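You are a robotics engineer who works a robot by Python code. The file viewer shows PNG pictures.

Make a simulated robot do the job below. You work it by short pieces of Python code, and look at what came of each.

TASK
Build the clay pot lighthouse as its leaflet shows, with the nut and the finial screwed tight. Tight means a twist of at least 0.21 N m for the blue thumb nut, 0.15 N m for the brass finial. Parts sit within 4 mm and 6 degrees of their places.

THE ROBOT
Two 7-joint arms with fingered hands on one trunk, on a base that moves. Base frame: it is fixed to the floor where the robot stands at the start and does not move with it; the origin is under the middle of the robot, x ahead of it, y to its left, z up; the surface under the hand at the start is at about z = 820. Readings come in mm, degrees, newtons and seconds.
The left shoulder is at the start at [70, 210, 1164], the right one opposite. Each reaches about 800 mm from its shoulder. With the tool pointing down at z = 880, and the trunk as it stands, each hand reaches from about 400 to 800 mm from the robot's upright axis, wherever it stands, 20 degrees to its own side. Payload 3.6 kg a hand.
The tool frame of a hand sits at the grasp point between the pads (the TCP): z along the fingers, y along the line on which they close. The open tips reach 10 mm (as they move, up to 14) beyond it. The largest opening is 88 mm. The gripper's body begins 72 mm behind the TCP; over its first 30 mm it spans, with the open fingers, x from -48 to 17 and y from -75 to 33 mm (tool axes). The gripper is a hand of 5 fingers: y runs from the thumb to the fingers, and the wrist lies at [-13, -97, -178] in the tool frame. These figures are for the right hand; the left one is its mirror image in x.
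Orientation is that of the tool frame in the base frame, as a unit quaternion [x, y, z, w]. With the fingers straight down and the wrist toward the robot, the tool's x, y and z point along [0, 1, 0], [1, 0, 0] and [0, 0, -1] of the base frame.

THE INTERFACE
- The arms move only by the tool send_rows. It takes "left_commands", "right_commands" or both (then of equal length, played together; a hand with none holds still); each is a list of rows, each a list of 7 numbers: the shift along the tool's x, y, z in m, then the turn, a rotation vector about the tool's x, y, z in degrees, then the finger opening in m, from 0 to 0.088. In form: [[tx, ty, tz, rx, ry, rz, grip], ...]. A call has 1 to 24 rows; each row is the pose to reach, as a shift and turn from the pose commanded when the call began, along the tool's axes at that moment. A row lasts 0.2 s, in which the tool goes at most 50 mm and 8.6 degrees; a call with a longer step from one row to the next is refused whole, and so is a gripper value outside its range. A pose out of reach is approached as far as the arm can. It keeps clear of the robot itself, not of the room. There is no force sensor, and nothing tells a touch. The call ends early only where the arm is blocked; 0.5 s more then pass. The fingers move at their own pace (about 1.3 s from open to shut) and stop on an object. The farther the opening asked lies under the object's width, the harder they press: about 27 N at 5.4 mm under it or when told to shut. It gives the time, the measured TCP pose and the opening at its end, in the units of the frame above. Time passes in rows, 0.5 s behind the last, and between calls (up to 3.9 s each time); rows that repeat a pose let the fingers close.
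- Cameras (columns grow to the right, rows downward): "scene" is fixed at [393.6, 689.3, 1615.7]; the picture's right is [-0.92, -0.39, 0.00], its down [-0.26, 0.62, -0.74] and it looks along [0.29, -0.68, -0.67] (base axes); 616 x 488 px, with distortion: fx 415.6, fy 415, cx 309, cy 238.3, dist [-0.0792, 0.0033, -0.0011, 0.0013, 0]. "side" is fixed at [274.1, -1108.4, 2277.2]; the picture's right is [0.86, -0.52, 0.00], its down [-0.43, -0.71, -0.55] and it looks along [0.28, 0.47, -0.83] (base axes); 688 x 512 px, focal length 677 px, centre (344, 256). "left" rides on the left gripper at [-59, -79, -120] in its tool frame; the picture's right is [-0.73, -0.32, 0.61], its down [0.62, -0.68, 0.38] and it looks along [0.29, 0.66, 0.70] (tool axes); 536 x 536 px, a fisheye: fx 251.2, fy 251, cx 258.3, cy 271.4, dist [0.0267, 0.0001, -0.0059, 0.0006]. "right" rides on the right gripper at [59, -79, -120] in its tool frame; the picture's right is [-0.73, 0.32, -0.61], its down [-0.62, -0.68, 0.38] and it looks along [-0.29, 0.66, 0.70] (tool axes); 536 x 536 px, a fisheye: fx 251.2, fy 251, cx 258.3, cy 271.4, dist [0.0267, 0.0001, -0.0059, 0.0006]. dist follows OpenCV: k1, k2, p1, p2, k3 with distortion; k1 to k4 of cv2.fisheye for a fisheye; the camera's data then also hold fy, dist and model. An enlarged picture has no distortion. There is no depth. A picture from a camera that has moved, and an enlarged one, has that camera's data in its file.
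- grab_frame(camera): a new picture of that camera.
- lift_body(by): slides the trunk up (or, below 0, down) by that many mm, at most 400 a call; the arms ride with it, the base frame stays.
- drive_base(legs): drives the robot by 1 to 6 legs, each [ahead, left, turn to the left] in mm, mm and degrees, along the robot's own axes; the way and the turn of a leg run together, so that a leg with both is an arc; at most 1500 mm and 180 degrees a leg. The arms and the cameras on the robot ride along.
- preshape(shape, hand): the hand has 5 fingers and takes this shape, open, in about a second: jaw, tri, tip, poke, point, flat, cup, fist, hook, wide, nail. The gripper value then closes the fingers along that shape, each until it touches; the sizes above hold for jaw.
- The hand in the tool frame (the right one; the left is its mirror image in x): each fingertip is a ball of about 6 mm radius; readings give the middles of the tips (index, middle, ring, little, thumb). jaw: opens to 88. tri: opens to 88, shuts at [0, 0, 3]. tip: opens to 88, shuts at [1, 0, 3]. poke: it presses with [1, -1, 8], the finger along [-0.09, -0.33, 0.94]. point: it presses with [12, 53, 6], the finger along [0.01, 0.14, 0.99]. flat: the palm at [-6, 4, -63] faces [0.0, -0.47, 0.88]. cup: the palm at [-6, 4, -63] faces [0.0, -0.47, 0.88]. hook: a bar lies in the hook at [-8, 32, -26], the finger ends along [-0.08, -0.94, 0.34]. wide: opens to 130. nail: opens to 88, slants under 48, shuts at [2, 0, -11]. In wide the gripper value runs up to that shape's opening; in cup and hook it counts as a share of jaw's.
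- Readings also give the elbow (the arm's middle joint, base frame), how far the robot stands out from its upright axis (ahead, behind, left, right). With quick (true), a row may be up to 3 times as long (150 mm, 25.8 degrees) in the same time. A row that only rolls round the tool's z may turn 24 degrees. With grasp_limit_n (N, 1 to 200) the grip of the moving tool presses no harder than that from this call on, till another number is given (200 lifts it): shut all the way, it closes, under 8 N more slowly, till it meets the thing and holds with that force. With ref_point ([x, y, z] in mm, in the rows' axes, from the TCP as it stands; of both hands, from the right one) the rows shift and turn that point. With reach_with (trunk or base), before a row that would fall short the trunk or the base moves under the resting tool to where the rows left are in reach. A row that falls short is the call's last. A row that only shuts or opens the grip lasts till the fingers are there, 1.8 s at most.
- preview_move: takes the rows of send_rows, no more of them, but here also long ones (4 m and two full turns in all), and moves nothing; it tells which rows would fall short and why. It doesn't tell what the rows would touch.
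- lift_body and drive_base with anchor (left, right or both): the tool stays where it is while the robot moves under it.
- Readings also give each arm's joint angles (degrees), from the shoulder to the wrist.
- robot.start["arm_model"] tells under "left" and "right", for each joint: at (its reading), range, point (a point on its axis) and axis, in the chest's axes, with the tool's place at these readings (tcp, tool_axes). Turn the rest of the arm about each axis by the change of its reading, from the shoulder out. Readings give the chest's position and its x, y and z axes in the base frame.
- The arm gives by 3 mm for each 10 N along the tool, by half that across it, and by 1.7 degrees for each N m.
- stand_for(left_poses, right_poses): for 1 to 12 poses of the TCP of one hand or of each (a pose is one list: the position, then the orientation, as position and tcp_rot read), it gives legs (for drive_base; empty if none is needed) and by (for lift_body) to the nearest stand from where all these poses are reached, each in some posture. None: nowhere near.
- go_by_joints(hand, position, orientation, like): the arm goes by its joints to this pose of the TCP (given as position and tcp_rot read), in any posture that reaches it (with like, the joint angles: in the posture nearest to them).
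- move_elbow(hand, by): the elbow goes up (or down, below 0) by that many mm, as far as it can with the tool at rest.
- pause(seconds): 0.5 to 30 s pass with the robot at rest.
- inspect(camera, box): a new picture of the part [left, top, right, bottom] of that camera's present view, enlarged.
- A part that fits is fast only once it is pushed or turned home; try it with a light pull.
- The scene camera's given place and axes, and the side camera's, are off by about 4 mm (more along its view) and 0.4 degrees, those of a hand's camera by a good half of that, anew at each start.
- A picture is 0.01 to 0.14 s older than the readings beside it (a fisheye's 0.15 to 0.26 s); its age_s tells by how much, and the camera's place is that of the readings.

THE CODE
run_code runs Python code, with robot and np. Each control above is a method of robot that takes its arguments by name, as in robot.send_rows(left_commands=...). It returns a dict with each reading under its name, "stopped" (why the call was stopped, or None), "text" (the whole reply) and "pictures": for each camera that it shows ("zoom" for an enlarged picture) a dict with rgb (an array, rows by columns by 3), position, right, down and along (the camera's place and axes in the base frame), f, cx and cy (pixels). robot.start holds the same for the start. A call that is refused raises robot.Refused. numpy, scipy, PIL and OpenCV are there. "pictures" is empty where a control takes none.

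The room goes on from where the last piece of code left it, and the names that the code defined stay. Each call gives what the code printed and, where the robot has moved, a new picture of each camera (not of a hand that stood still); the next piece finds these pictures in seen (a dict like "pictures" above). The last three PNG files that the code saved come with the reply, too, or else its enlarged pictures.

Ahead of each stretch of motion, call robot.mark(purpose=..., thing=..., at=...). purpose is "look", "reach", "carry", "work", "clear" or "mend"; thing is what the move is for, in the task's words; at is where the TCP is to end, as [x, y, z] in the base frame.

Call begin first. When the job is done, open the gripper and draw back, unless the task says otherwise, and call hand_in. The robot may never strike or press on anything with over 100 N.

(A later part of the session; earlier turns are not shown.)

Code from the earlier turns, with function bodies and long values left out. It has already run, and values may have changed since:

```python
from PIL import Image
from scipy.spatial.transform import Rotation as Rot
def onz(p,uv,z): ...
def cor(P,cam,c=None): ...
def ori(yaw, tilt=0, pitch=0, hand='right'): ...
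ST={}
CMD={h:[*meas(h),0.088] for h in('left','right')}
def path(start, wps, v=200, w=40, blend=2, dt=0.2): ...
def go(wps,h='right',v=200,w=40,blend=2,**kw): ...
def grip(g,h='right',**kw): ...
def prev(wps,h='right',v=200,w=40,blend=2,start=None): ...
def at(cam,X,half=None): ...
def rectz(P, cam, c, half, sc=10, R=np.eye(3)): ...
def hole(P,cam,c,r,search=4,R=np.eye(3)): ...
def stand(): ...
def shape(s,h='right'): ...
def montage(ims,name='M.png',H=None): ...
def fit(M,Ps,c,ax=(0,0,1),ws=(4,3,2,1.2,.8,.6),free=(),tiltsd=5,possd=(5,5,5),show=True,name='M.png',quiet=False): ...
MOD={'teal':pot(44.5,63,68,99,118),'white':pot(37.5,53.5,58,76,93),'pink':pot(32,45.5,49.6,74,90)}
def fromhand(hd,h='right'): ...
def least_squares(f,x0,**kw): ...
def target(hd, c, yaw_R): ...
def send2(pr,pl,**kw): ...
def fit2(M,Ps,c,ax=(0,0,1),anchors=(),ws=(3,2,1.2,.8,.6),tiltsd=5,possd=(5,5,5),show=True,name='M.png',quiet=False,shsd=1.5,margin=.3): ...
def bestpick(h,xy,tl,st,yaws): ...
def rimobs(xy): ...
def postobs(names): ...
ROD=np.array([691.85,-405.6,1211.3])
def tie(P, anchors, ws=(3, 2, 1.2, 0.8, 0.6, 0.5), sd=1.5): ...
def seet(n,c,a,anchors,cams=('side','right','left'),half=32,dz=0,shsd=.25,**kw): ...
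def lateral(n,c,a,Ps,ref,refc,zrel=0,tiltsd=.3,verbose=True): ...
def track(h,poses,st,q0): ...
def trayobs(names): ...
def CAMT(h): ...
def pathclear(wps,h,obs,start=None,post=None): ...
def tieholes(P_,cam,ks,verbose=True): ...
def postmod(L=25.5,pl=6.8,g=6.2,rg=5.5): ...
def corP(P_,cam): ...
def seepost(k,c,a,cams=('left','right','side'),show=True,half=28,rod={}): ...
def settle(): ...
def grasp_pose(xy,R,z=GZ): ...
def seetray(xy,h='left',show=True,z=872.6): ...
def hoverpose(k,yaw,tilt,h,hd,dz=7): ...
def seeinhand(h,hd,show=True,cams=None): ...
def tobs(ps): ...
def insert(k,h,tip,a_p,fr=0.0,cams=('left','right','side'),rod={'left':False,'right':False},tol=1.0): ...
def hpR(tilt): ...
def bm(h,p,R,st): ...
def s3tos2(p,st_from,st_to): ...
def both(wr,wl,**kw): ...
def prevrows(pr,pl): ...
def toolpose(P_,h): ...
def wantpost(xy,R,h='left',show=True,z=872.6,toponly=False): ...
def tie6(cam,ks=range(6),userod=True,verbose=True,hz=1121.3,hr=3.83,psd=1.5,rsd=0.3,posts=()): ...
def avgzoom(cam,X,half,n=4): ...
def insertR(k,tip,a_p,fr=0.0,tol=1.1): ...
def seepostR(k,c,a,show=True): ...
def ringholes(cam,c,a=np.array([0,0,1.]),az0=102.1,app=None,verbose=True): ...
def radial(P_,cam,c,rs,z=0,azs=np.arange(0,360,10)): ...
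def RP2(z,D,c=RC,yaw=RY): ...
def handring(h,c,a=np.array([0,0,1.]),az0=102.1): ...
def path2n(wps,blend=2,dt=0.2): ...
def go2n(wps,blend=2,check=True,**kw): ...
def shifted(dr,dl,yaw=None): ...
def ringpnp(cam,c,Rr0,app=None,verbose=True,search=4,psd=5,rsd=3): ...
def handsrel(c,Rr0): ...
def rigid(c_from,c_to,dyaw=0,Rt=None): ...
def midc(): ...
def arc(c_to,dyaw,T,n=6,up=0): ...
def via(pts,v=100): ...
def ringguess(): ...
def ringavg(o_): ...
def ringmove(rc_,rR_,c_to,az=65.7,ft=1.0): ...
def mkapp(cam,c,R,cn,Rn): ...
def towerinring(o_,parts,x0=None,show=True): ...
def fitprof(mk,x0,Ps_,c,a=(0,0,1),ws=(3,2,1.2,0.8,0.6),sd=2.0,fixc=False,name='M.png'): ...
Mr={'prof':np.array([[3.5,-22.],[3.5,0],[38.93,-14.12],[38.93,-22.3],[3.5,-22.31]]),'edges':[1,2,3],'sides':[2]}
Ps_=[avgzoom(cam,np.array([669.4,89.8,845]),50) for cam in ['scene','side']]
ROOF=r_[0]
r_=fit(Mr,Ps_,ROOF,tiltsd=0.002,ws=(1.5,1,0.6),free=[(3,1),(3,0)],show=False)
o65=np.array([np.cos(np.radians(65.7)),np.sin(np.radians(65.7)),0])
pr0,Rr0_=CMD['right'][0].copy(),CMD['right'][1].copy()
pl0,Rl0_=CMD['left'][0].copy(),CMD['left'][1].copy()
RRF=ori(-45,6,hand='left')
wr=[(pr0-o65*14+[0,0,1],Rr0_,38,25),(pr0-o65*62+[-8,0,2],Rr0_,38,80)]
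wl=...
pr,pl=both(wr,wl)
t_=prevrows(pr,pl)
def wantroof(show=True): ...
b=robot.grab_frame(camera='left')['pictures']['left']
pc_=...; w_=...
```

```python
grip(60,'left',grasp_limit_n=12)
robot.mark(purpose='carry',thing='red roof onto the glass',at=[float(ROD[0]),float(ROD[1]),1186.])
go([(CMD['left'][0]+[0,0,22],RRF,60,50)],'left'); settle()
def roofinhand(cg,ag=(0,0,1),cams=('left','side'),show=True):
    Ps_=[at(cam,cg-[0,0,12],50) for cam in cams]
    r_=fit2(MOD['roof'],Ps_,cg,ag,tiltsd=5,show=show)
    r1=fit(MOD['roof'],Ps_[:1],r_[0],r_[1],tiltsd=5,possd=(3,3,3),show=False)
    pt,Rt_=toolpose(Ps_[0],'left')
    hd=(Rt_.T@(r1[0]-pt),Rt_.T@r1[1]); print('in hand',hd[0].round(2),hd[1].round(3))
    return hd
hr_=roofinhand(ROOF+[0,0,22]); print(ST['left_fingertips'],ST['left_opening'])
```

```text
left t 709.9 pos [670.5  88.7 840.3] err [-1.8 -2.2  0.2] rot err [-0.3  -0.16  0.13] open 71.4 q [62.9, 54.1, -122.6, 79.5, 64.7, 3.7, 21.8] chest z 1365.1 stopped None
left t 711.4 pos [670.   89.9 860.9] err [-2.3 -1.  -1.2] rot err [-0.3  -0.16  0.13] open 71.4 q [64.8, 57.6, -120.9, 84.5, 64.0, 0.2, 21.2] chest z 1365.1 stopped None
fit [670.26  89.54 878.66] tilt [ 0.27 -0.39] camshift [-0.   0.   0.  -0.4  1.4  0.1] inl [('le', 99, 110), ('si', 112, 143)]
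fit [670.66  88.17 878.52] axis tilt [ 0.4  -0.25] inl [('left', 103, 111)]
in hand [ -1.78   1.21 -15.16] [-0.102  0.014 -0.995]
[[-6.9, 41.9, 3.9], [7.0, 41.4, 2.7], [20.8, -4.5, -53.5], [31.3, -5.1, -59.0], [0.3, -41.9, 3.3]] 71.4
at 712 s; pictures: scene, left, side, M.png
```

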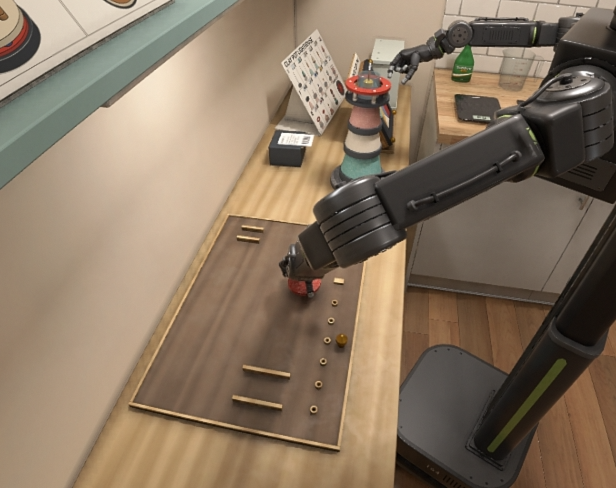

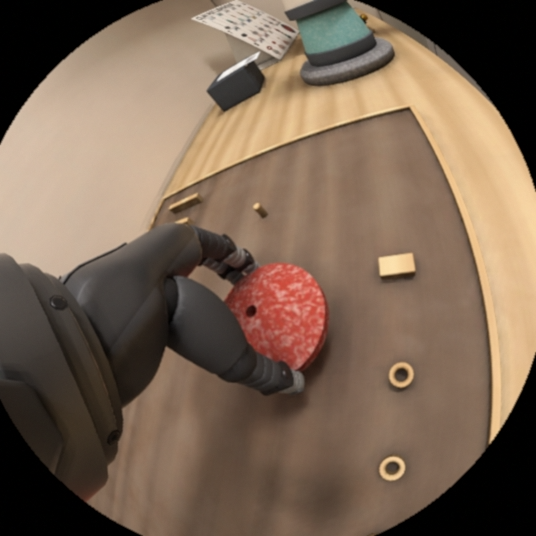

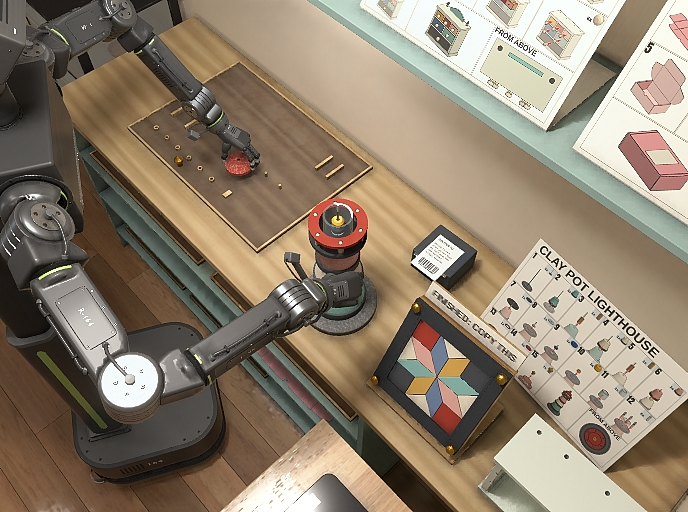

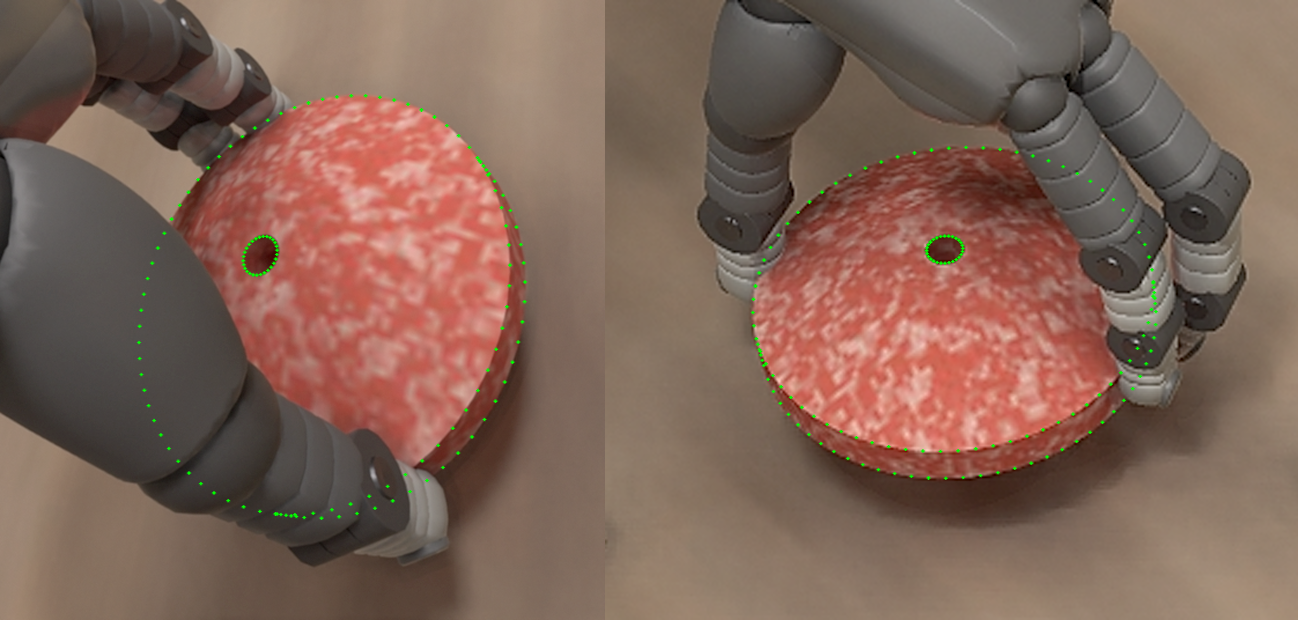

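```python
pT,RT=target(hr_,np.array([ROD[0],ROD[1],1248.]),RRF)
pT=pT+[2.0,2.0,0.5]
wps=[(CMD['left'][0]+[0,-5,50],RRF,60,150),((690,-170,1140),RT,60,220),(pT+[0,70,22],RT,60,220),(pT+[0,0,20],RT,60,150),(pT,RT,60,60)]
ps=path(CMD['left'],wps); print(len(ps),[(round(np.hypot(*(p-ROD)[:2])),round(p[2]-12.4)) for p,R,g in ps[-10:]])
print(track('left',ps,stand(),np.array(ST['left_joint angles'],float)))
t_=prev(wps,'left')['text']; assert t_.startswith('every')
go(wps,'left'); settle()
ims=[at(cam,ROD+[0,0,5],60)['rgb'] for cam in ['left','right','side','scene']]; montage(ims,'M.png',H=520)
```

```text
21 [(201, 1152), (167, 1176), (133, 1200), (99, 1224), (67, 1239), (38, 1242), (14, 1239), (4, 1232), (3, 1224), (3, 1221)]
(array([ 95.,  -6., -90.,  56.,  77., -58.,  39.]), np.float64(0.0), 17, np.float64(9.0), np.float64(1.0))
21 rows; every row is in reach
left fingertips at the last pose, as now bent (base frame): [[712.0, -438.0, 1232.0], [722.0, -428.0, 1230.0], [703.0, -381.0, 1285.0], [710.0, -374.0, 1289.0], [659.0, -374.0, 1230.0]]
left t 716.7 pos [ 687.9 -406.  1232.7] err [-5.4 -3.3 -0.5] rot err [ 0.01 -0.28 -0.09] open 72.0 q [95.9, -5.7, -90.1, 58.8, 76.1, -58.3, 41.0] chest z 1363.3 stopped None
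at 717 s; pictures: scene, left, side, M.png
```

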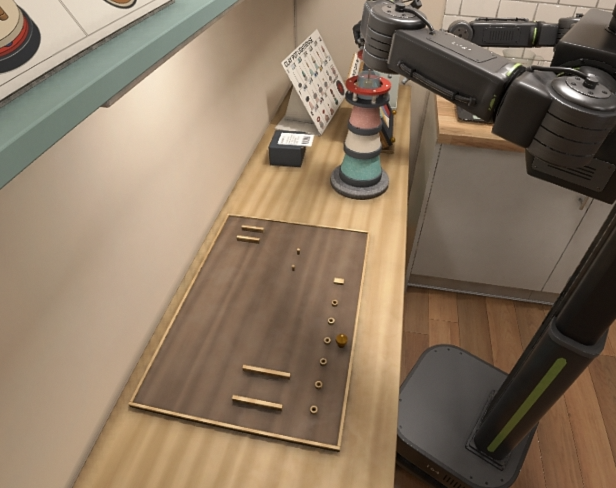

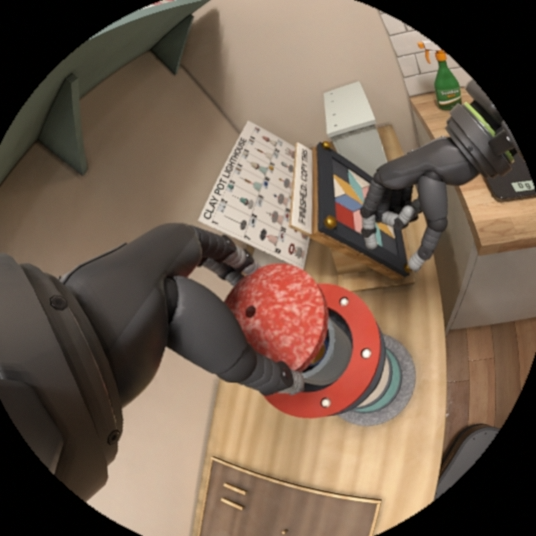

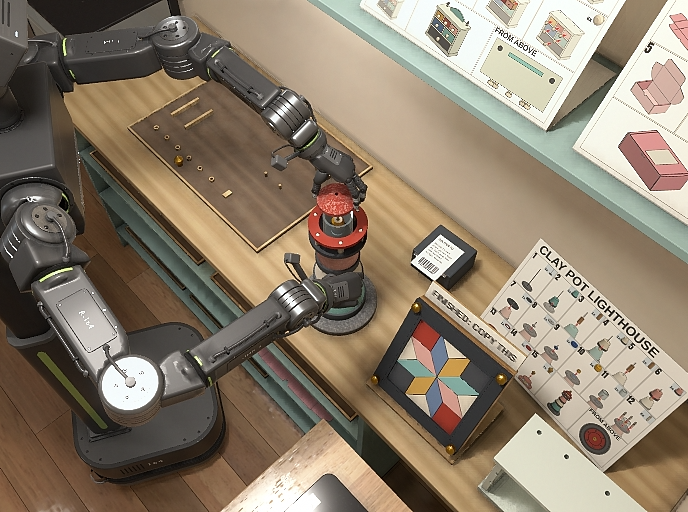

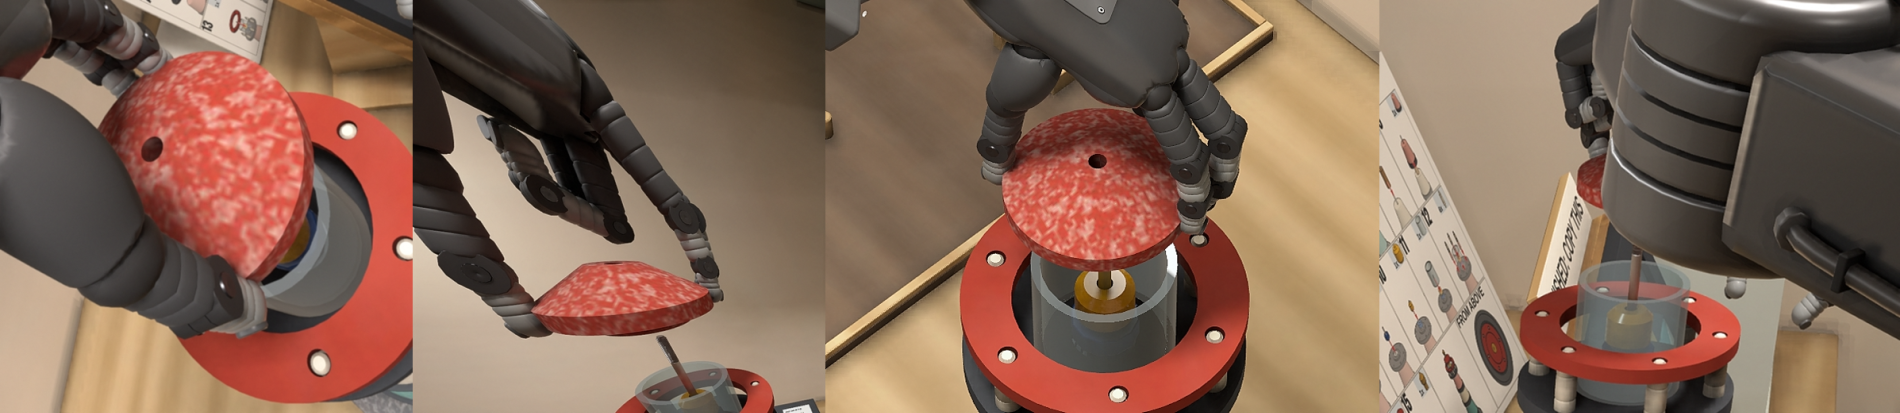

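```python
RINGP=np.array([ROD[0]+0.3,ROD[1]+0.09,1155.2]); RAZ=65.67
def rhole(k): 
    t=np.radians(RAZ+60*k); return RINGP+[50.9*np.cos(t),50.9*np.sin(t),0]
def tieR(cam,userod=True,verbose=True,psd=1.5,rsd=0.3,rodz=None):
    obs_=[]; o=None
    for k in range(6):
        X=rhole(k)
        try:
            P_=at(cam,X,14); o=np.array(cor(P_,cam)['position'])
            uv,c_,r_,e_=hole(P_,cam,X,4.3)
            if abs(r_-4.33)<0.15 and e_<0.06 and np.linalg.norm(c_-X)<4: obs_.append((k,X,c_,1.0))
        except Exception as e: pass
    if userod:
        P_=at(cam,ROD-[0,0,12],22); o=np.array(cor(P_,cam)['position'])
        M_=dict(MOD['rod']); M_['sides']=[2,4]
        r_=fit(M_,[P_],ROD,(0,0,1),tiltsd=0.002,possd=(2,2,2),show=False,quiet=True)
        obs_.append(('rod',ROD-[0,0,8],r_[0]-[0,0,8],0.8))
    def tr(x,X): return o+x[:3]+Rot.from_rotvec(np.radians(x[3:])).apply(X-o)
    def resid(x):
        out=[]
        for k,X,c_,w in obs_:
            d=tr(x,c_)-(o+x[:3]); d/=np.linalg.norm(d); v=X-(o+x[:3]); out+=list(w*(v-d*(v@d))/0.08)
        return np.array(out+list(x[:3]/psd)+list(x[3:]/rsd))
    s=least_squares(resid,np.zeros(6),loss='soft_l1',f_scale=2); x=s.x
    if verbose: print(' ',cam,'x',x.round(2),[(k,round(float(np.linalg.norm(resid(x)[3*i:3*i+3])*0.08/w),2)) for i,(k,X,c_,w) in enumerate(obs_)])
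    Rm=Rot.from_rotvec(np.radians(x[3:])).as_matrix()
    def app(P_):
        Q=dict(cor(P_,cam)); Q['position']=np.array(Q['position'])+x[:3]
        for a_ in ['right','down','along']: Q[a_]=Rm@np.array(Q[a_])
        Q['cam']='none'; Q.pop('g',None); return Q
    return app
cg,ag=fromhand(hr_,'left')
apps={'left':tieR('left',False),'right':tieR('right',True),'side':tieR('side',False,rsd=0.05)}
Ql=[apps[cam](at(cam,cg-[0,0,14],48)) for cam in apps]
Mr={'prof':np.array([[3.5,-27.6],[3.5,0],[10,0],[38.93,-14.12],[37.5,-22.0],[25.5,-22.0],[25.5,-27.6],[3.5,-27.61]]),'edges':[1,3,4],'sides':[2,3]}
r_=fit(Mr,Ql,cg,ag,tiltsd=3,free=[(2,0),(4,0),((4,5),1)]); print((r_[0]-ROD).round(2))
```

```text
left x [0. 0. 0. 0. 0. 0.] []
  right x [ 1.49 -0.34 -1.02  0.08 -0.04 -0.04] [(0, 0.03), (1, 0.07), (2, 0.05), (3, 0.06), (4, 0.07), (5, 0.02), ('rod', 1.94)]
  side x [ 0.52  0.57 -0.74  0.01  0.   -0.01] [(2, 0.05), (4, 0.05)]
fit [ 688.86 -406.   1250.06] axis tilt [-0.1   0.14] inl [('none', 83, 108), ('none', 129, 147), ('none', 119, 138)]
[[3.5, -27.6], [3.5, 0.0], [11.76, 0.0], [38.93, -14.12], [38.86, -22.02], [25.5, -22.02], [25.5, -27.6], [3.5, -27.61]]
[-2.99 -0.4  38.76]
at 717 s; pictures: M.png
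```

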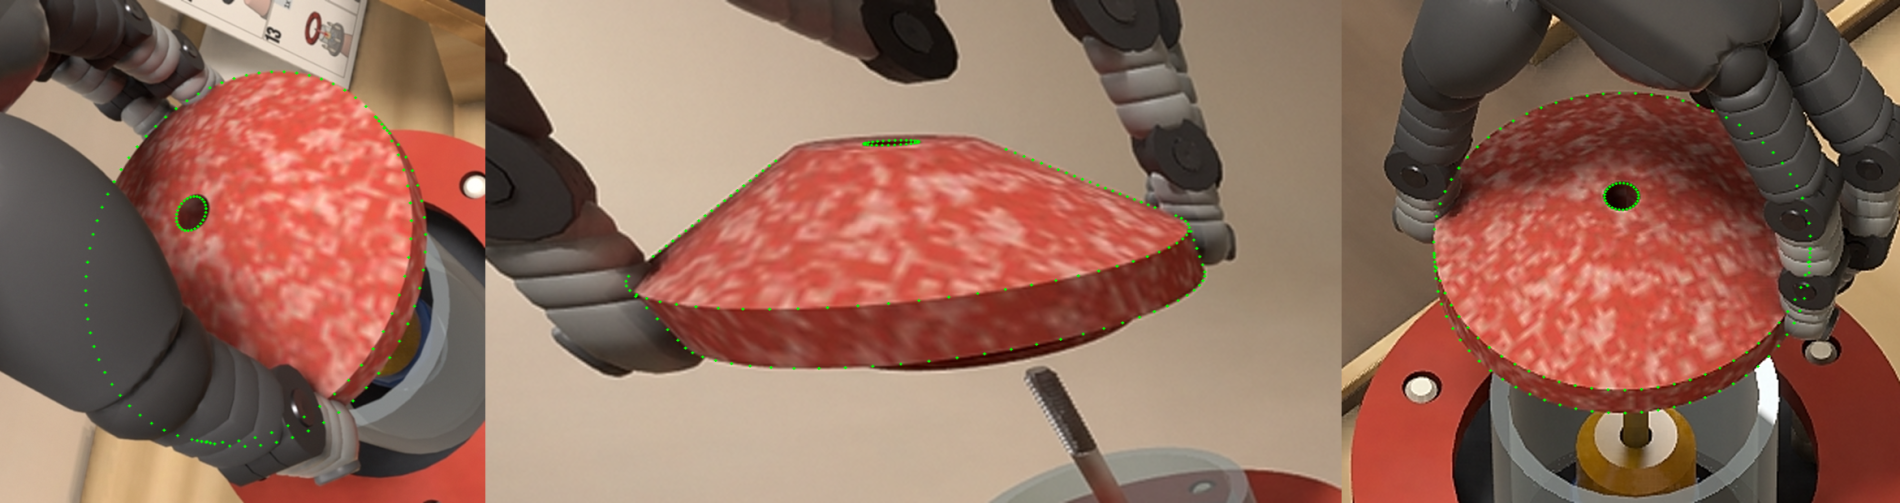

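```python
MOD['roof']={'prof':np.array([[3.5,-27.6],[3.5,0],[11.8,0],[38.93,-14.12],[38.9,-22.0],[25.5,-22.0],[25.5,-27.6],[3.5,-27.61]]),'edges':[1,3,4],'sides':[2,3]}
ims=[]
for cam in ['left','side']:
    for k in range(6):
        X=rhole(k)
        try:
            P_=at(cam,X,14); uv,c_,r_,e_=hole(P_,cam,X,4.3); print(cam,k,(c_-X).round(2),round(r_,2),round(e_,3))
            if cam=='left' and k in (1,2,3,4): ims.append(rectz(P_,cam,X,10,sc=15))
        except Exception as e: print(cam,k,e)
Q=apps['right'](at('right',ROD-[0,0,12],22))
M_=dict(MOD['rod']); M_['sides']=[2,4]
r_=fit(M_,[Q],ROD,(0,0,1),tiltsd=0.002,possd=(2,2,2),name='N.png')
montage(ims,'M.png')
```

```text
left 0 [-1.4  -0.89  0.  ] 4.08 0.303
left 1 [-0.15 -0.6   0.  ] 4.11 0.073
left 2 [-0.16 -0.37  0.  ] 4.17 0.071
left 3 [-0.41 -0.32  0.  ] 4.22 0.063
left 4 [2.79 0.77 0.  ] 3.95 0.351
left 5 [0.67 1.72 0.  ] 4.13 0.384
side 0 [-2.13  0.91  0.  ] 4.45 0.505
side 1 [-0.27  0.02  0.  ] 4.2 0.197
side 2 [-0.46 -0.19  0.  ] 4.34 0.041
side 3 [-0.27 -0.15  0.  ] 4.21 0.082
side 4 [-0.29 -0.2   0.  ] 4.34 0.046
side 5 [-0.18 -0.13  0.  ] 4.31 0.07
fit [ 692.94 -405.18 1212.93] axis tilt [ 0. -0.] inl [('none', 68, 87)]
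at 717 s; pictures: N.png, M.png
```

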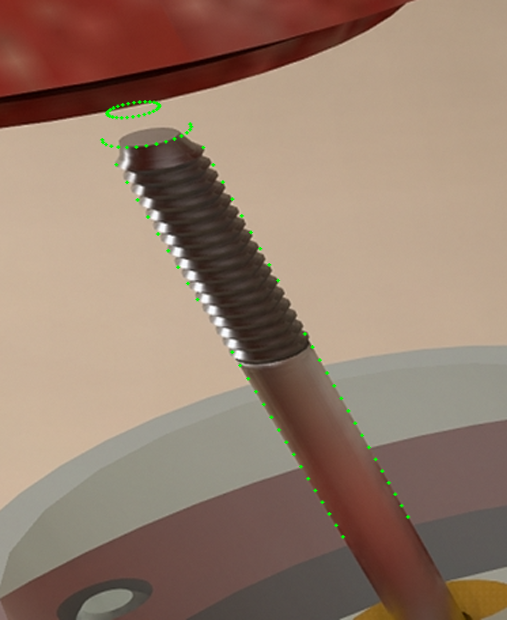

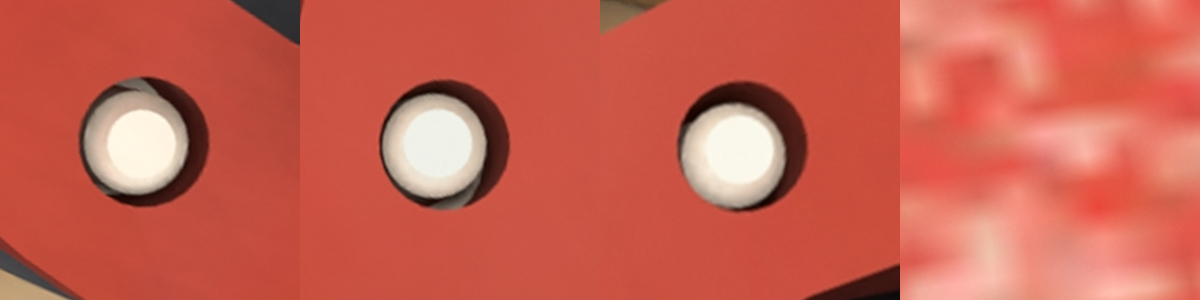

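```python
def tieR(cam,verbose=True,psd=1.5,rsd=0.3):
    obs_=[]; o=None
    for k in range(6):
        X=rhole(k)
        try:
            P_=at(cam,X,14); o=np.array(cor(P_,cam)['position'])
            uv,c_,r_,e_=hole(P_,cam,X,4.3)
            if abs(r_-4.3)<0.22 and e_<0.085 and np.linalg.norm(c_-X)<4: obs_.append((k,X,c_,1.0 if e_<0.05 else 0.6))
        except Exception as e: pass
    def tr(x,X): return o+x[:3]+Rot.from_rotvec(np.radians(x[3:])).apply(X-o)
    def resid(x):
        out=[]
        for k,X,c_,w in obs_:
            d=tr(x,c_)-(o+x[:3]); d/=np.linalg.norm(d); v=X-(o+x[:3]); out+=list(w*(v-d*(v@d))/0.08)
        return np.array(out+list(x[:3]/psd)+list(x[3:]/rsd))
    s=least_squares(resid,np.zeros(6),loss='soft_l1',f_scale=2); x=s.x
    if verbose: print(' ',cam,'x',x.round(2),[(k,round(float(np.linalg.norm(resid(x)[3*i:3*i+3])*0.08/w),2)) for i,(k,X,c_,w) in enumerate(obs_)])
    Rm=Rot.from_rotvec(np.radians(x[3:])).as_matrix()
    def app(P_):
        Q=dict(cor(P_,cam)); Q['position']=np.array(Q['position'])+x[:3]
        for a_ in ['right','down','along']: Q[a_]=Rm@np.array(Q[a_])
        Q['cam']='none'; Q.pop('g',None); return Q
    return app
def seeroof(cg,ag,show=True):
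    apps={'left':tieR('left'),'right':tieR('right'),'side':tieR('side',rsd=0.05)}
    Ql=[apps[cam](at(cam,cg-[0,0,14],48)) for cam in apps]
    r_=fit(MOD['roof'],Ql,cg,ag,tiltsd=3,show=show); print('roof top - rod axis',(r_[0]-[ROD[0],ROD[1],0]).round(2),'bottom',(r_[0]-27.6*r_[1]-[ROD[0],ROD[1],0]).round(2))
    seeroof.apps=apps
    return r_[0],r_[1]
cg,ag=seeroof(r_[0]*0+[688.9,-406,1250],np.array([0,0,1.]))
Q=seeroof.apps['right'](at('right',ROD-[0,0,12],22))
r_=fit(M_,[Q],ROD,(0,0,1),tiltsd=0.002,possd=(2,2,0.002),ws=(1,0.7,0.5),name='N.png'); print(r_[0]-ROD)
```

```text
left x [-0.11  0.33  0.64  0.01 -0.02  0.14] [(1, 0.01), (2, 0.03), (3, 0.02)]
  right x [ 1.46 -0.41 -0.64  0.05  0.02 -0.03] [(0, 0.0), (1, 0.01), (2, 0.01), (3, 0.0), (4, 0.0), (5, 0.01)]
  side x [ 0.72  0.71 -0.91  0.    0.   -0.  ] [(2, 0.06), (4, 0.03), (5, 0.13)]
fit [ 688.96 -405.95 1250.19] axis tilt [-0.06  0.13] inl [('none', 103, 111), ('none', 132, 147), ('none', 121, 139)]
roof top - rod axis [-2.89000e+00 -3.50000e-01  1.25019e+03] bottom [-2.87000e+00 -4.10000e-01  1.22259e+03]
fit [ 692.28 -405.64 1211.3 ] axis tilt [ 0. -0.] inl [('none', 88, 94)]
[ 4.30394195e-01 -3.85318940e-02 -1.09918096e-06]
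at 717 s; pictures: M.png, N.png
```

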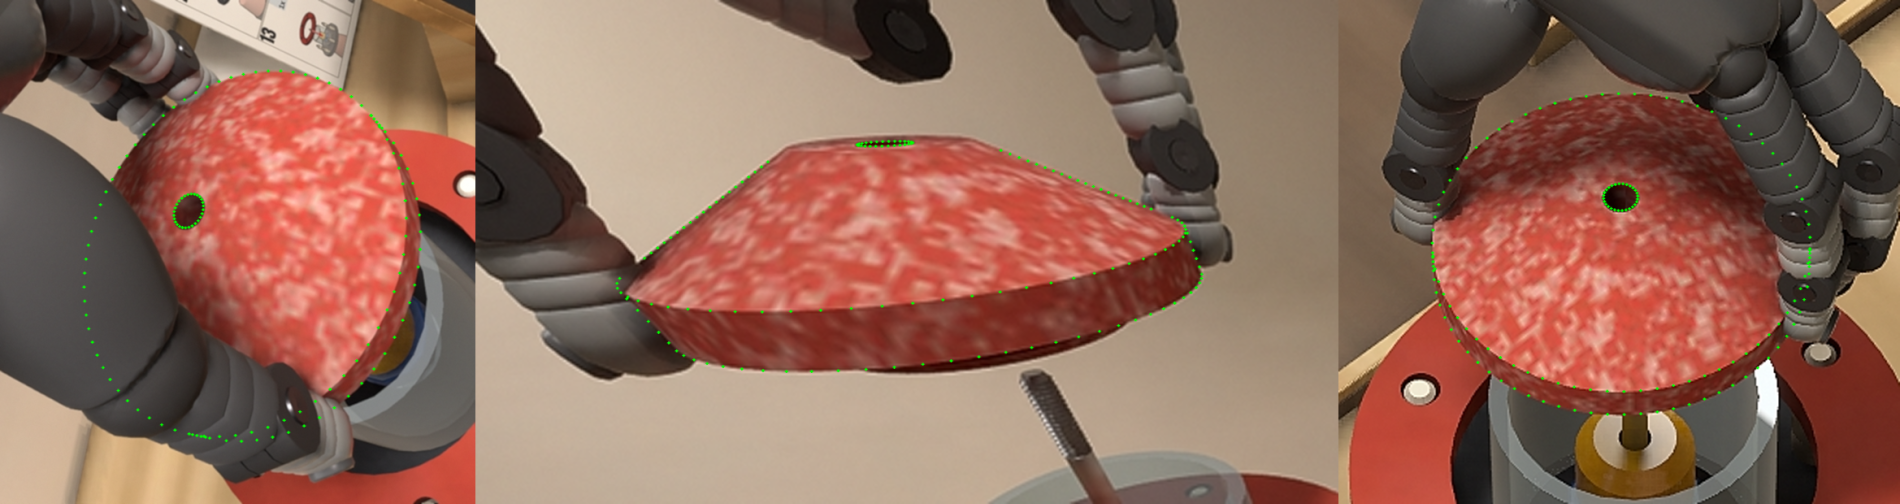

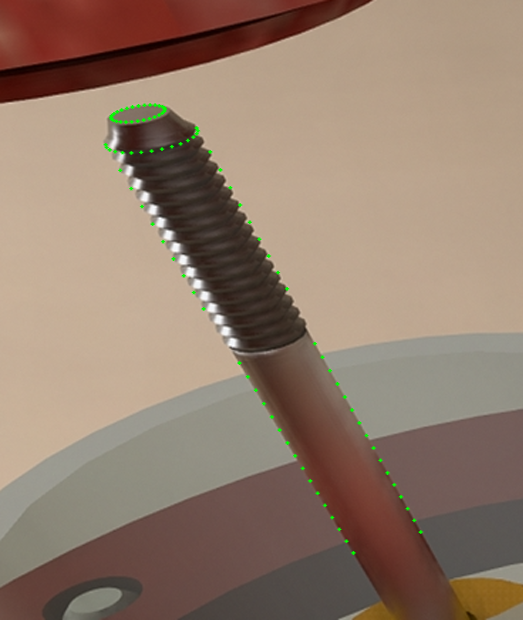

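```python
RODX=np.array([ROD[0]+0.25,ROD[1]-0.08,0])
p0_,R0_=CMD['left'][0].copy(),CMD['left'][1].copy()
go([(p0_+(RODX+[0,0,1242.3]-cg),R0_,60,15)],'left'); settle()
cg,ag=seeroof(RODX+[0,0,1242.3],np.array([0,0,1.]))
```

```text
left t 719.0 pos [ 692.4 -404.4 1225.7] err [-4.1 -1.9  0.4] rot err [ 0.01 -0.28 -0.09] open 72.0 q [95.0, -5.5, -90.3, 58.6, 75.6, -57.6, 40.6] chest z 1363.3 stopped None
  left x [ 0.15  1.41  0.48  0.07 -0.08  0.17] [(1, 0.02), (2, 0.05), (3, 0.02)]
  right x [ 1.46 -0.31 -0.62  0.06  0.01 -0.02] [(0, 0.01), (1, 0.01), (2, 0.01), (3, 0.0), (4, 0.01), (5, 0.0)]
  side x [ 0.46  0.52 -0.71  0.01  0.   -0.01] [(2, 0.07), (3, 0.08), (4, 0.04)]
fit [ 691.91 -404.14 1242.34] axis tilt [-0.1   0.11] inl [('none', 97, 110), ('none', 131, 149), ('none', 119, 139)]
roof top - rod axis [6.00000e-02 1.46000e+00 1.24234e+03] bottom [1.10000e-01 1.41000e+00 1.21474e+03]
at 720 s; pictures: scene, left, side, M.png
```

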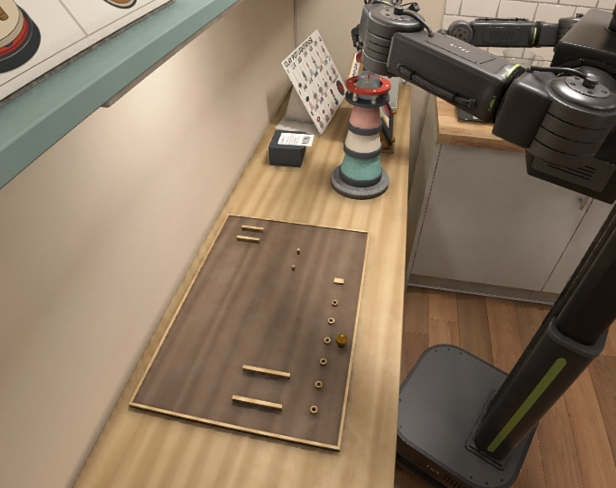

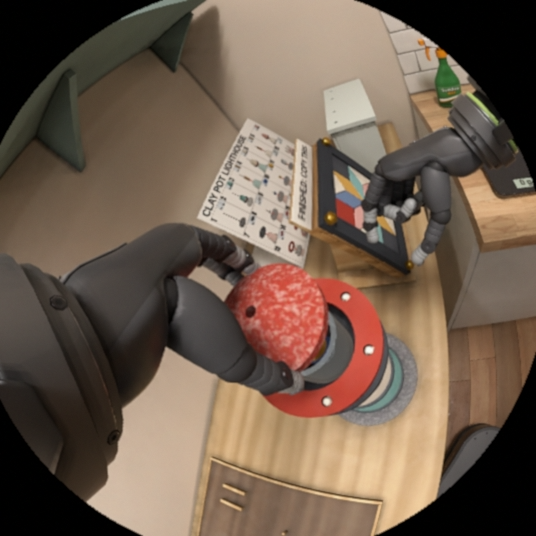

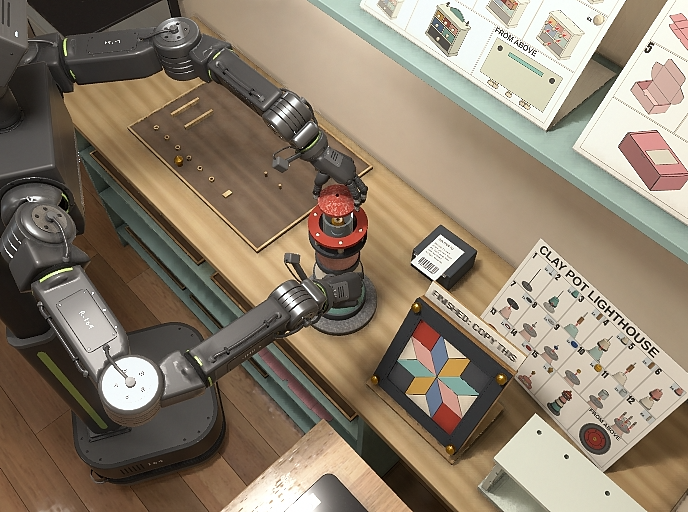

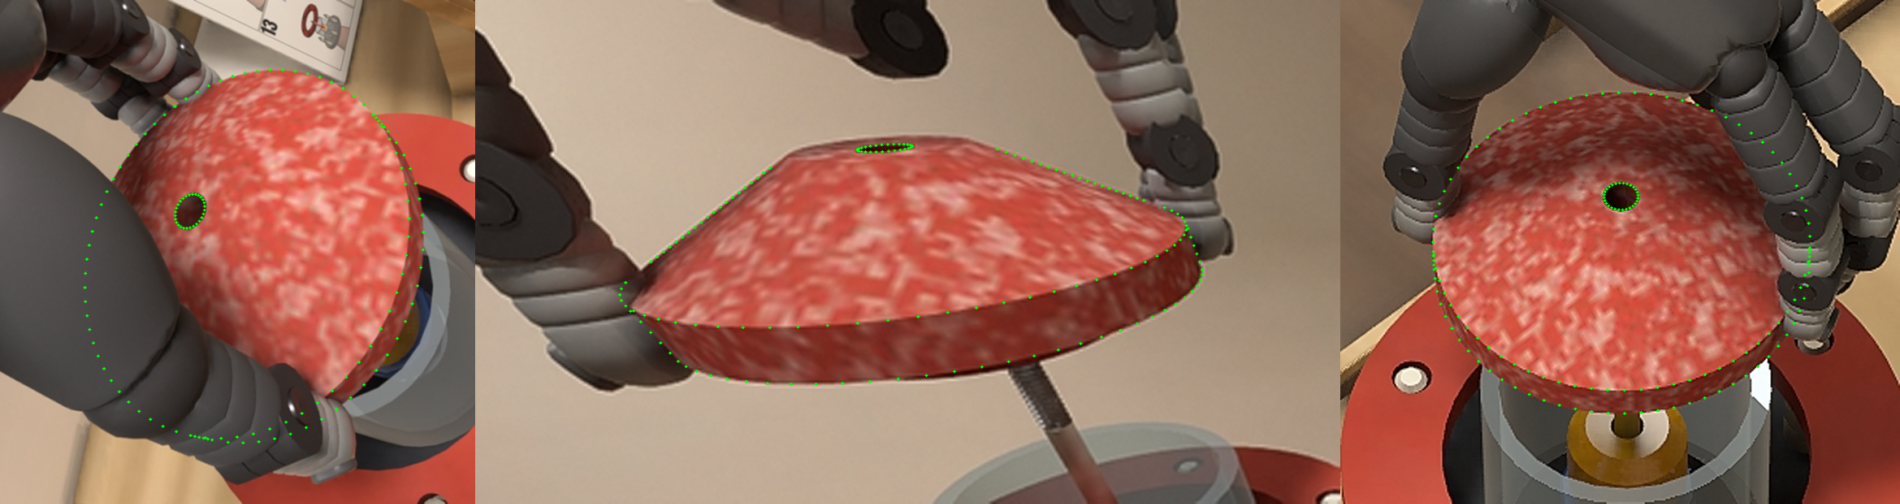

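```python
p0_,R0_=CMD['left'][0].copy(),CMD['left'][1].copy()
d_=np.array([0.15,-1.2,0])
go([(p0_+d_+[0,0,-1.0],R0_,60,5),(p0_+d_+[0,0,-7.5],R0_,60,10)],'left'); settle()
cg,ag=seeroof(RODX+[0,0,1234.8],np.array([0,0,1.]))
```

```text
left t 721.3 pos [ 691.1 -403.  1218.2] err [-5.5  0.7  0.4] rot err [ 0.01 -0.28 -0.09] open 72.0 q [94.3, -5.5, -90.7, 58.7, 75.0, -57.1, 41.0] chest z 1363.3 stopped None
  left x [-0.53  0.98  1.24  0.01 -0.02  0.2 ] [(1, 0.02), (2, 0.04), (3, 0.05)]
  right x [ 1.46 -0.37 -0.47  0.07  0.01 -0.04] [(0, 0.0), (1, 0.01), (2, 0.01), (3, 0.0), (4, 0.01), (5, 0.01)]
  side x [ 0.39  0.37 -0.39  0.   -0.   -0.  ] [(2, 0.08), (4, 0.03)]
fit [ 691.67 -404.56 1234.93] axis tilt [-0.02  0.19] inl [('none', 104, 110), ('none', 139, 151), ('none', 118, 140)]
roof top - rod axis [-1.80000e-01  1.04000e+00  1.23493e+03] bottom [-1.70000e-01  9.40000e-01  1.20733e+03]
at 722 s; pictures: scene, left, side, M.png
```

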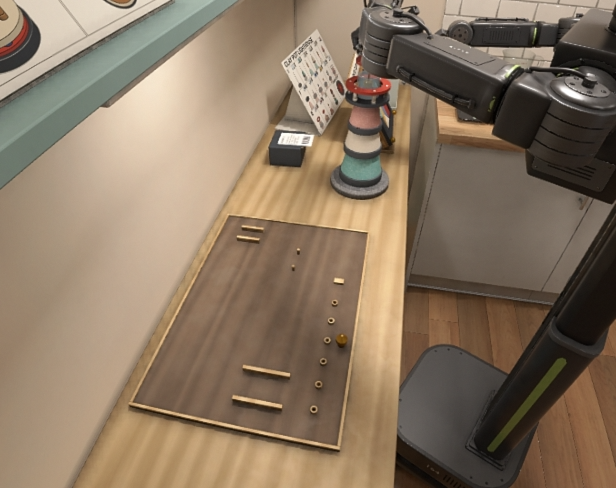

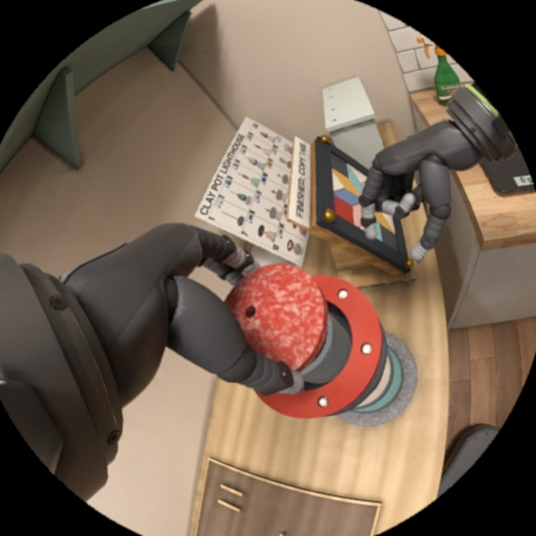

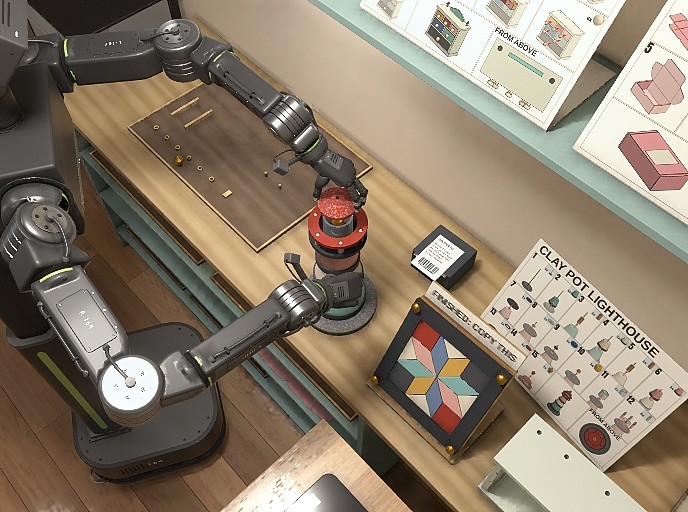

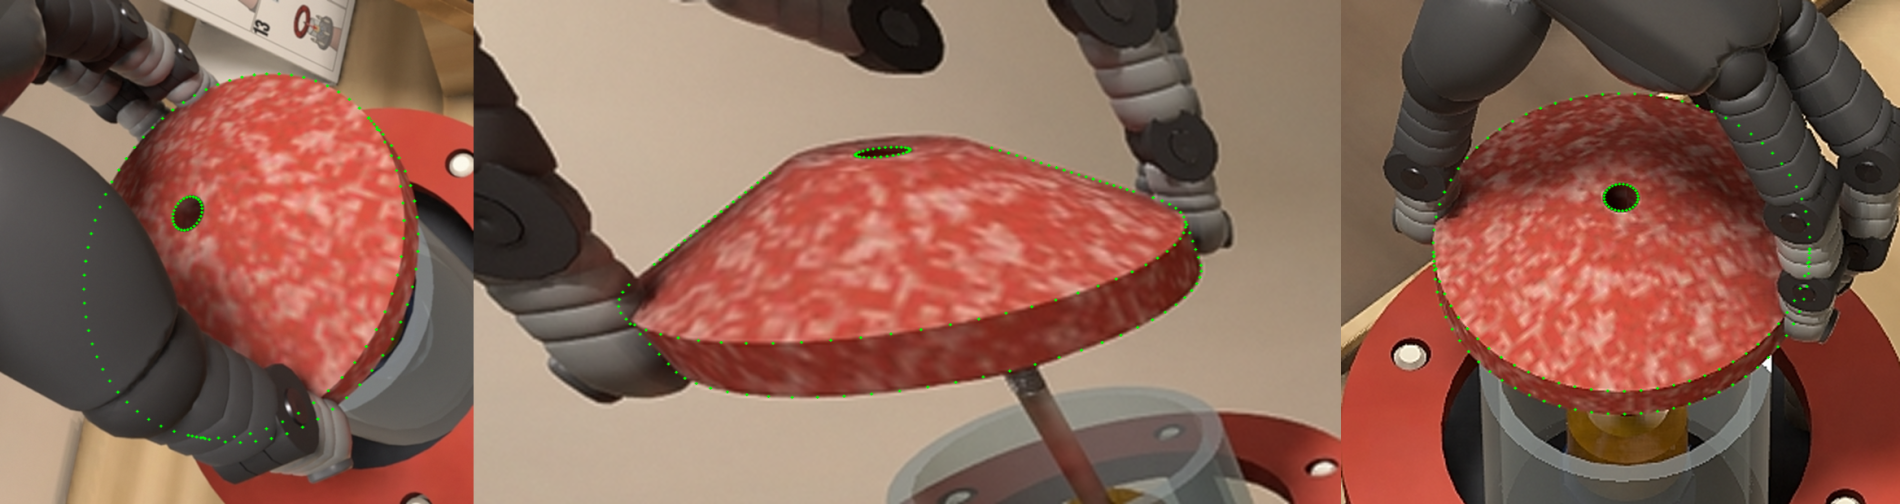

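```python
Ql=[seeroof.apps[cam](at(cam,RODX+[0,0,1170],42)) for cam in ['right','side']]
print(MOD['glass'])
Mg=dict(MOD['glass'])
r_=fit(Mg,Ql,np.array([ROD[0],ROD[1],1179.4]),tiltsd=0.002,ws=(2,1.2,0.8,0.5),name='N.png'); print(r_[0]-[ROD[0],ROD[1],0])
p0_,R0_=CMD['left'][0].copy(),CMD['left'][1].copy()
d_=np.array([0.35,-0.9,0])
go([(p0_+d_+[0,0,-3.0],R0_,60,8),(p0_+d_+[0,0,-25.5],R0_,60,20)],'left'); settle()
cg,ag=seeroof(RODX+[0,0,1209.4],np.array([0,0,1.]))
```

```text
{'prof': array([[ 26.78958625, -57.99063264],
       [ 26.78958625,   0.        ],
       [ 30.88496347,   0.        ],
       [ 30.88496347, -57.99063264],
       [ 26.78958625, -57.99063264]]), 'edges': [0, 1, 2, 3], 'sides': [2], 'clear': True}
fit [ 691.95 -405.45 1179.21] axis tilt [-0. -0.] inl [('none', 178, 187), ('none', 163, 228)]
[9.78562678e-02 1.54869225e-01 1.17920589e+03]
left t 724.3 pos [ 691.5 -404.6 1192.6] err [-5.5 -0.   0.3] rot err [ 0.01 -0.28 -0.09] open 72.0 q [91.7, -5.6, -91.7, 58.6, 72.8, -55.2, 41.8] chest z 1363.3 stopped None
  left x [-0.92  1.36  1.89  0.02 -0.02  0.1 ] [(1, 0.01), (2, 0.05), (3, 0.02)]
  right x [ 1.44 -0.28 -0.6   0.06  0.01 -0.03] [(1, 0.01), (2, 0.01), (3, 0.0), (4, 0.01)]
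  side x [ 0.46  0.54 -0.72  0.01  0.   -0.01] [(2, 0.07), (3, 0.08), (4, 0.04)]
fit [ 692.37 -405.28 1209.58] axis tilt [-0.14  0.14] inl [('none', 97, 110), ('none', 145, 158), ('none', 109, 138)]
roof top - rod axis [5.20000e-01 3.20000e-01 1.20958e+03] bottom [5.80000e-01 2.50000e-01 1.18198e+03]
at 725 s; pictures: scene, left, side, N.png, M.png
```

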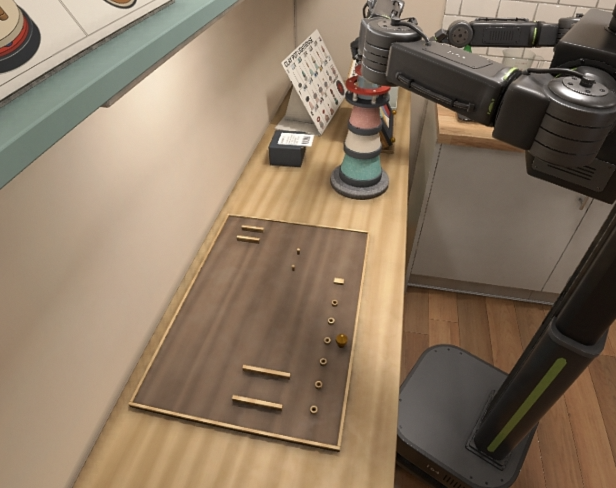

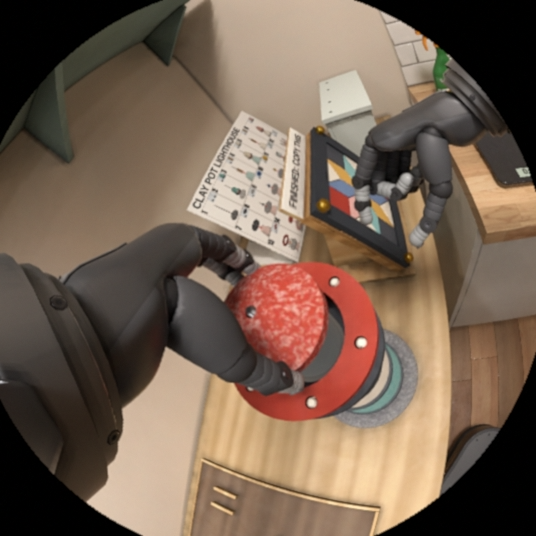

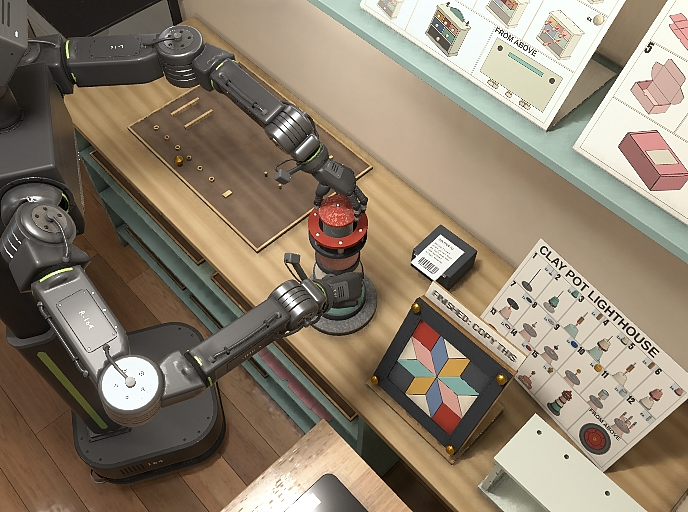

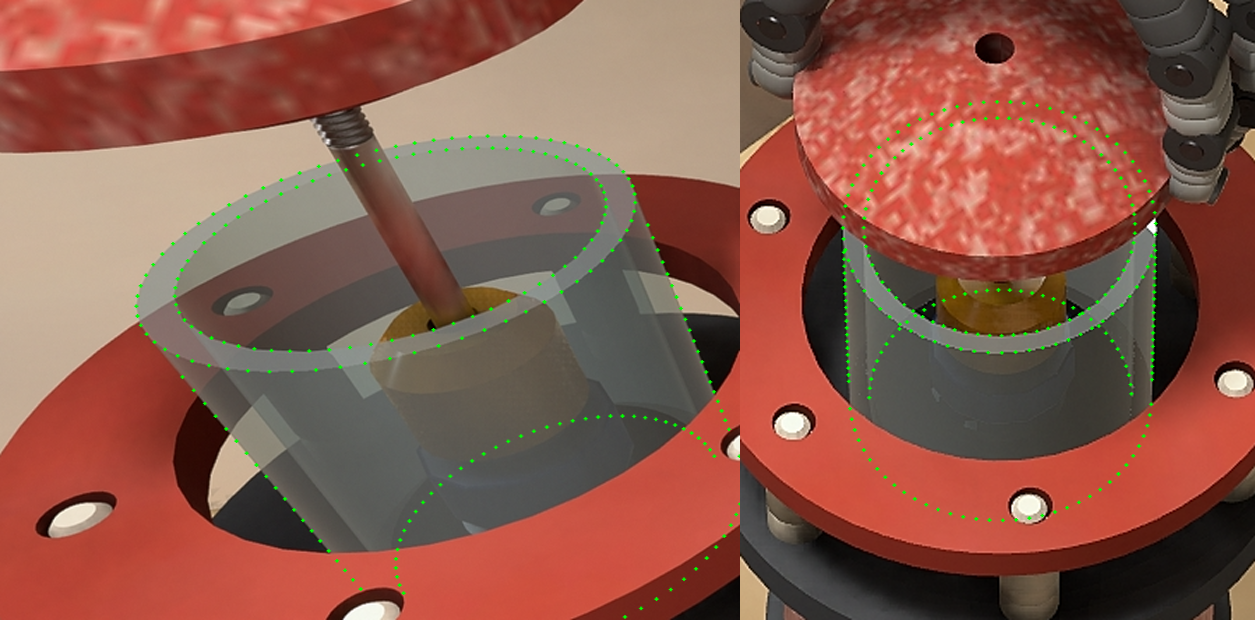

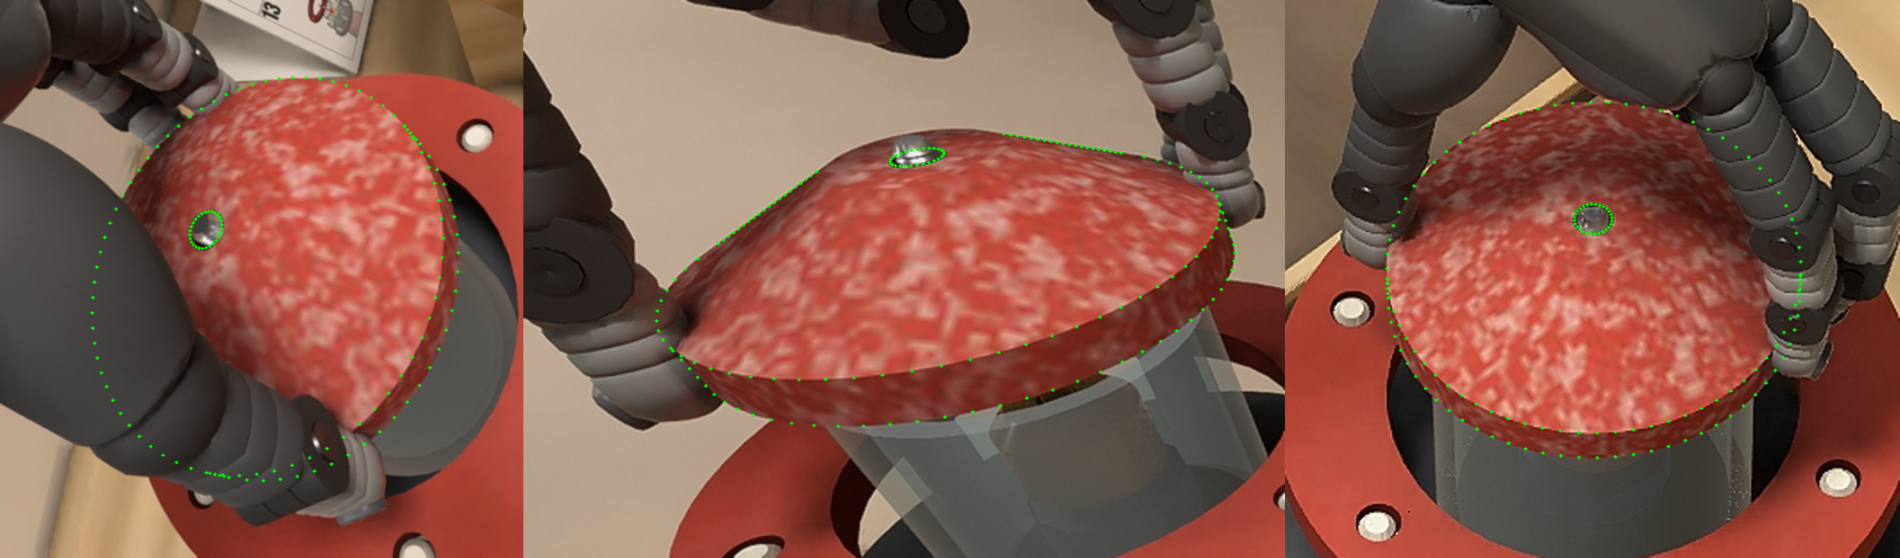

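```python
p0_,R0_=CMD['left'][0].copy(),CMD['left'][1].copy()
go([(p0_+[-0.2,-0.1,-9.2],R0_,60,10)],'left'); settle()
cg,ag=seeroof(RODX+[0,0,1201.2],np.array([0,0,1.]))
```

```text
left t 726.5 pos [ 690.4 -406.5 1183.6] err [-6.4 -1.8  0.5] rot err [ 0.01 -0.28 -0.09] open 72.0 q [90.8, -6.0, -92.0, 57.9, 72.2, -54.5, 41.7] chest z 1363.4 stopped None
  left x [-1.09  0.1   0.68 -0.11  0.02  0.04] [(1, 0.02), (2, 0.07), (3, 0.02)]
  right x [ 1.45 -0.22 -0.57  0.05  0.01 -0.05] [(1, 0.01), (2, 0.01), (3, 0.0), (4, 0.01)]
  side x [ 0.35  0.32 -0.3   0.   -0.   -0.01] [(2, 0.07), (4, 0.07)]
fit [ 692.47 -406.47 1201.19] axis tilt [0.05 0.01] inl [('none', 89, 109), ('none', 149, 159), ('none', 114, 139)]
roof top - rod axis [ 6.20000e-01 -8.70000e-01  1.20119e+03] bottom [ 6.00000e-01 -8.80000e-01  1.17359e+03]
at 727 s; pictures: scene, left, side, M.png
```

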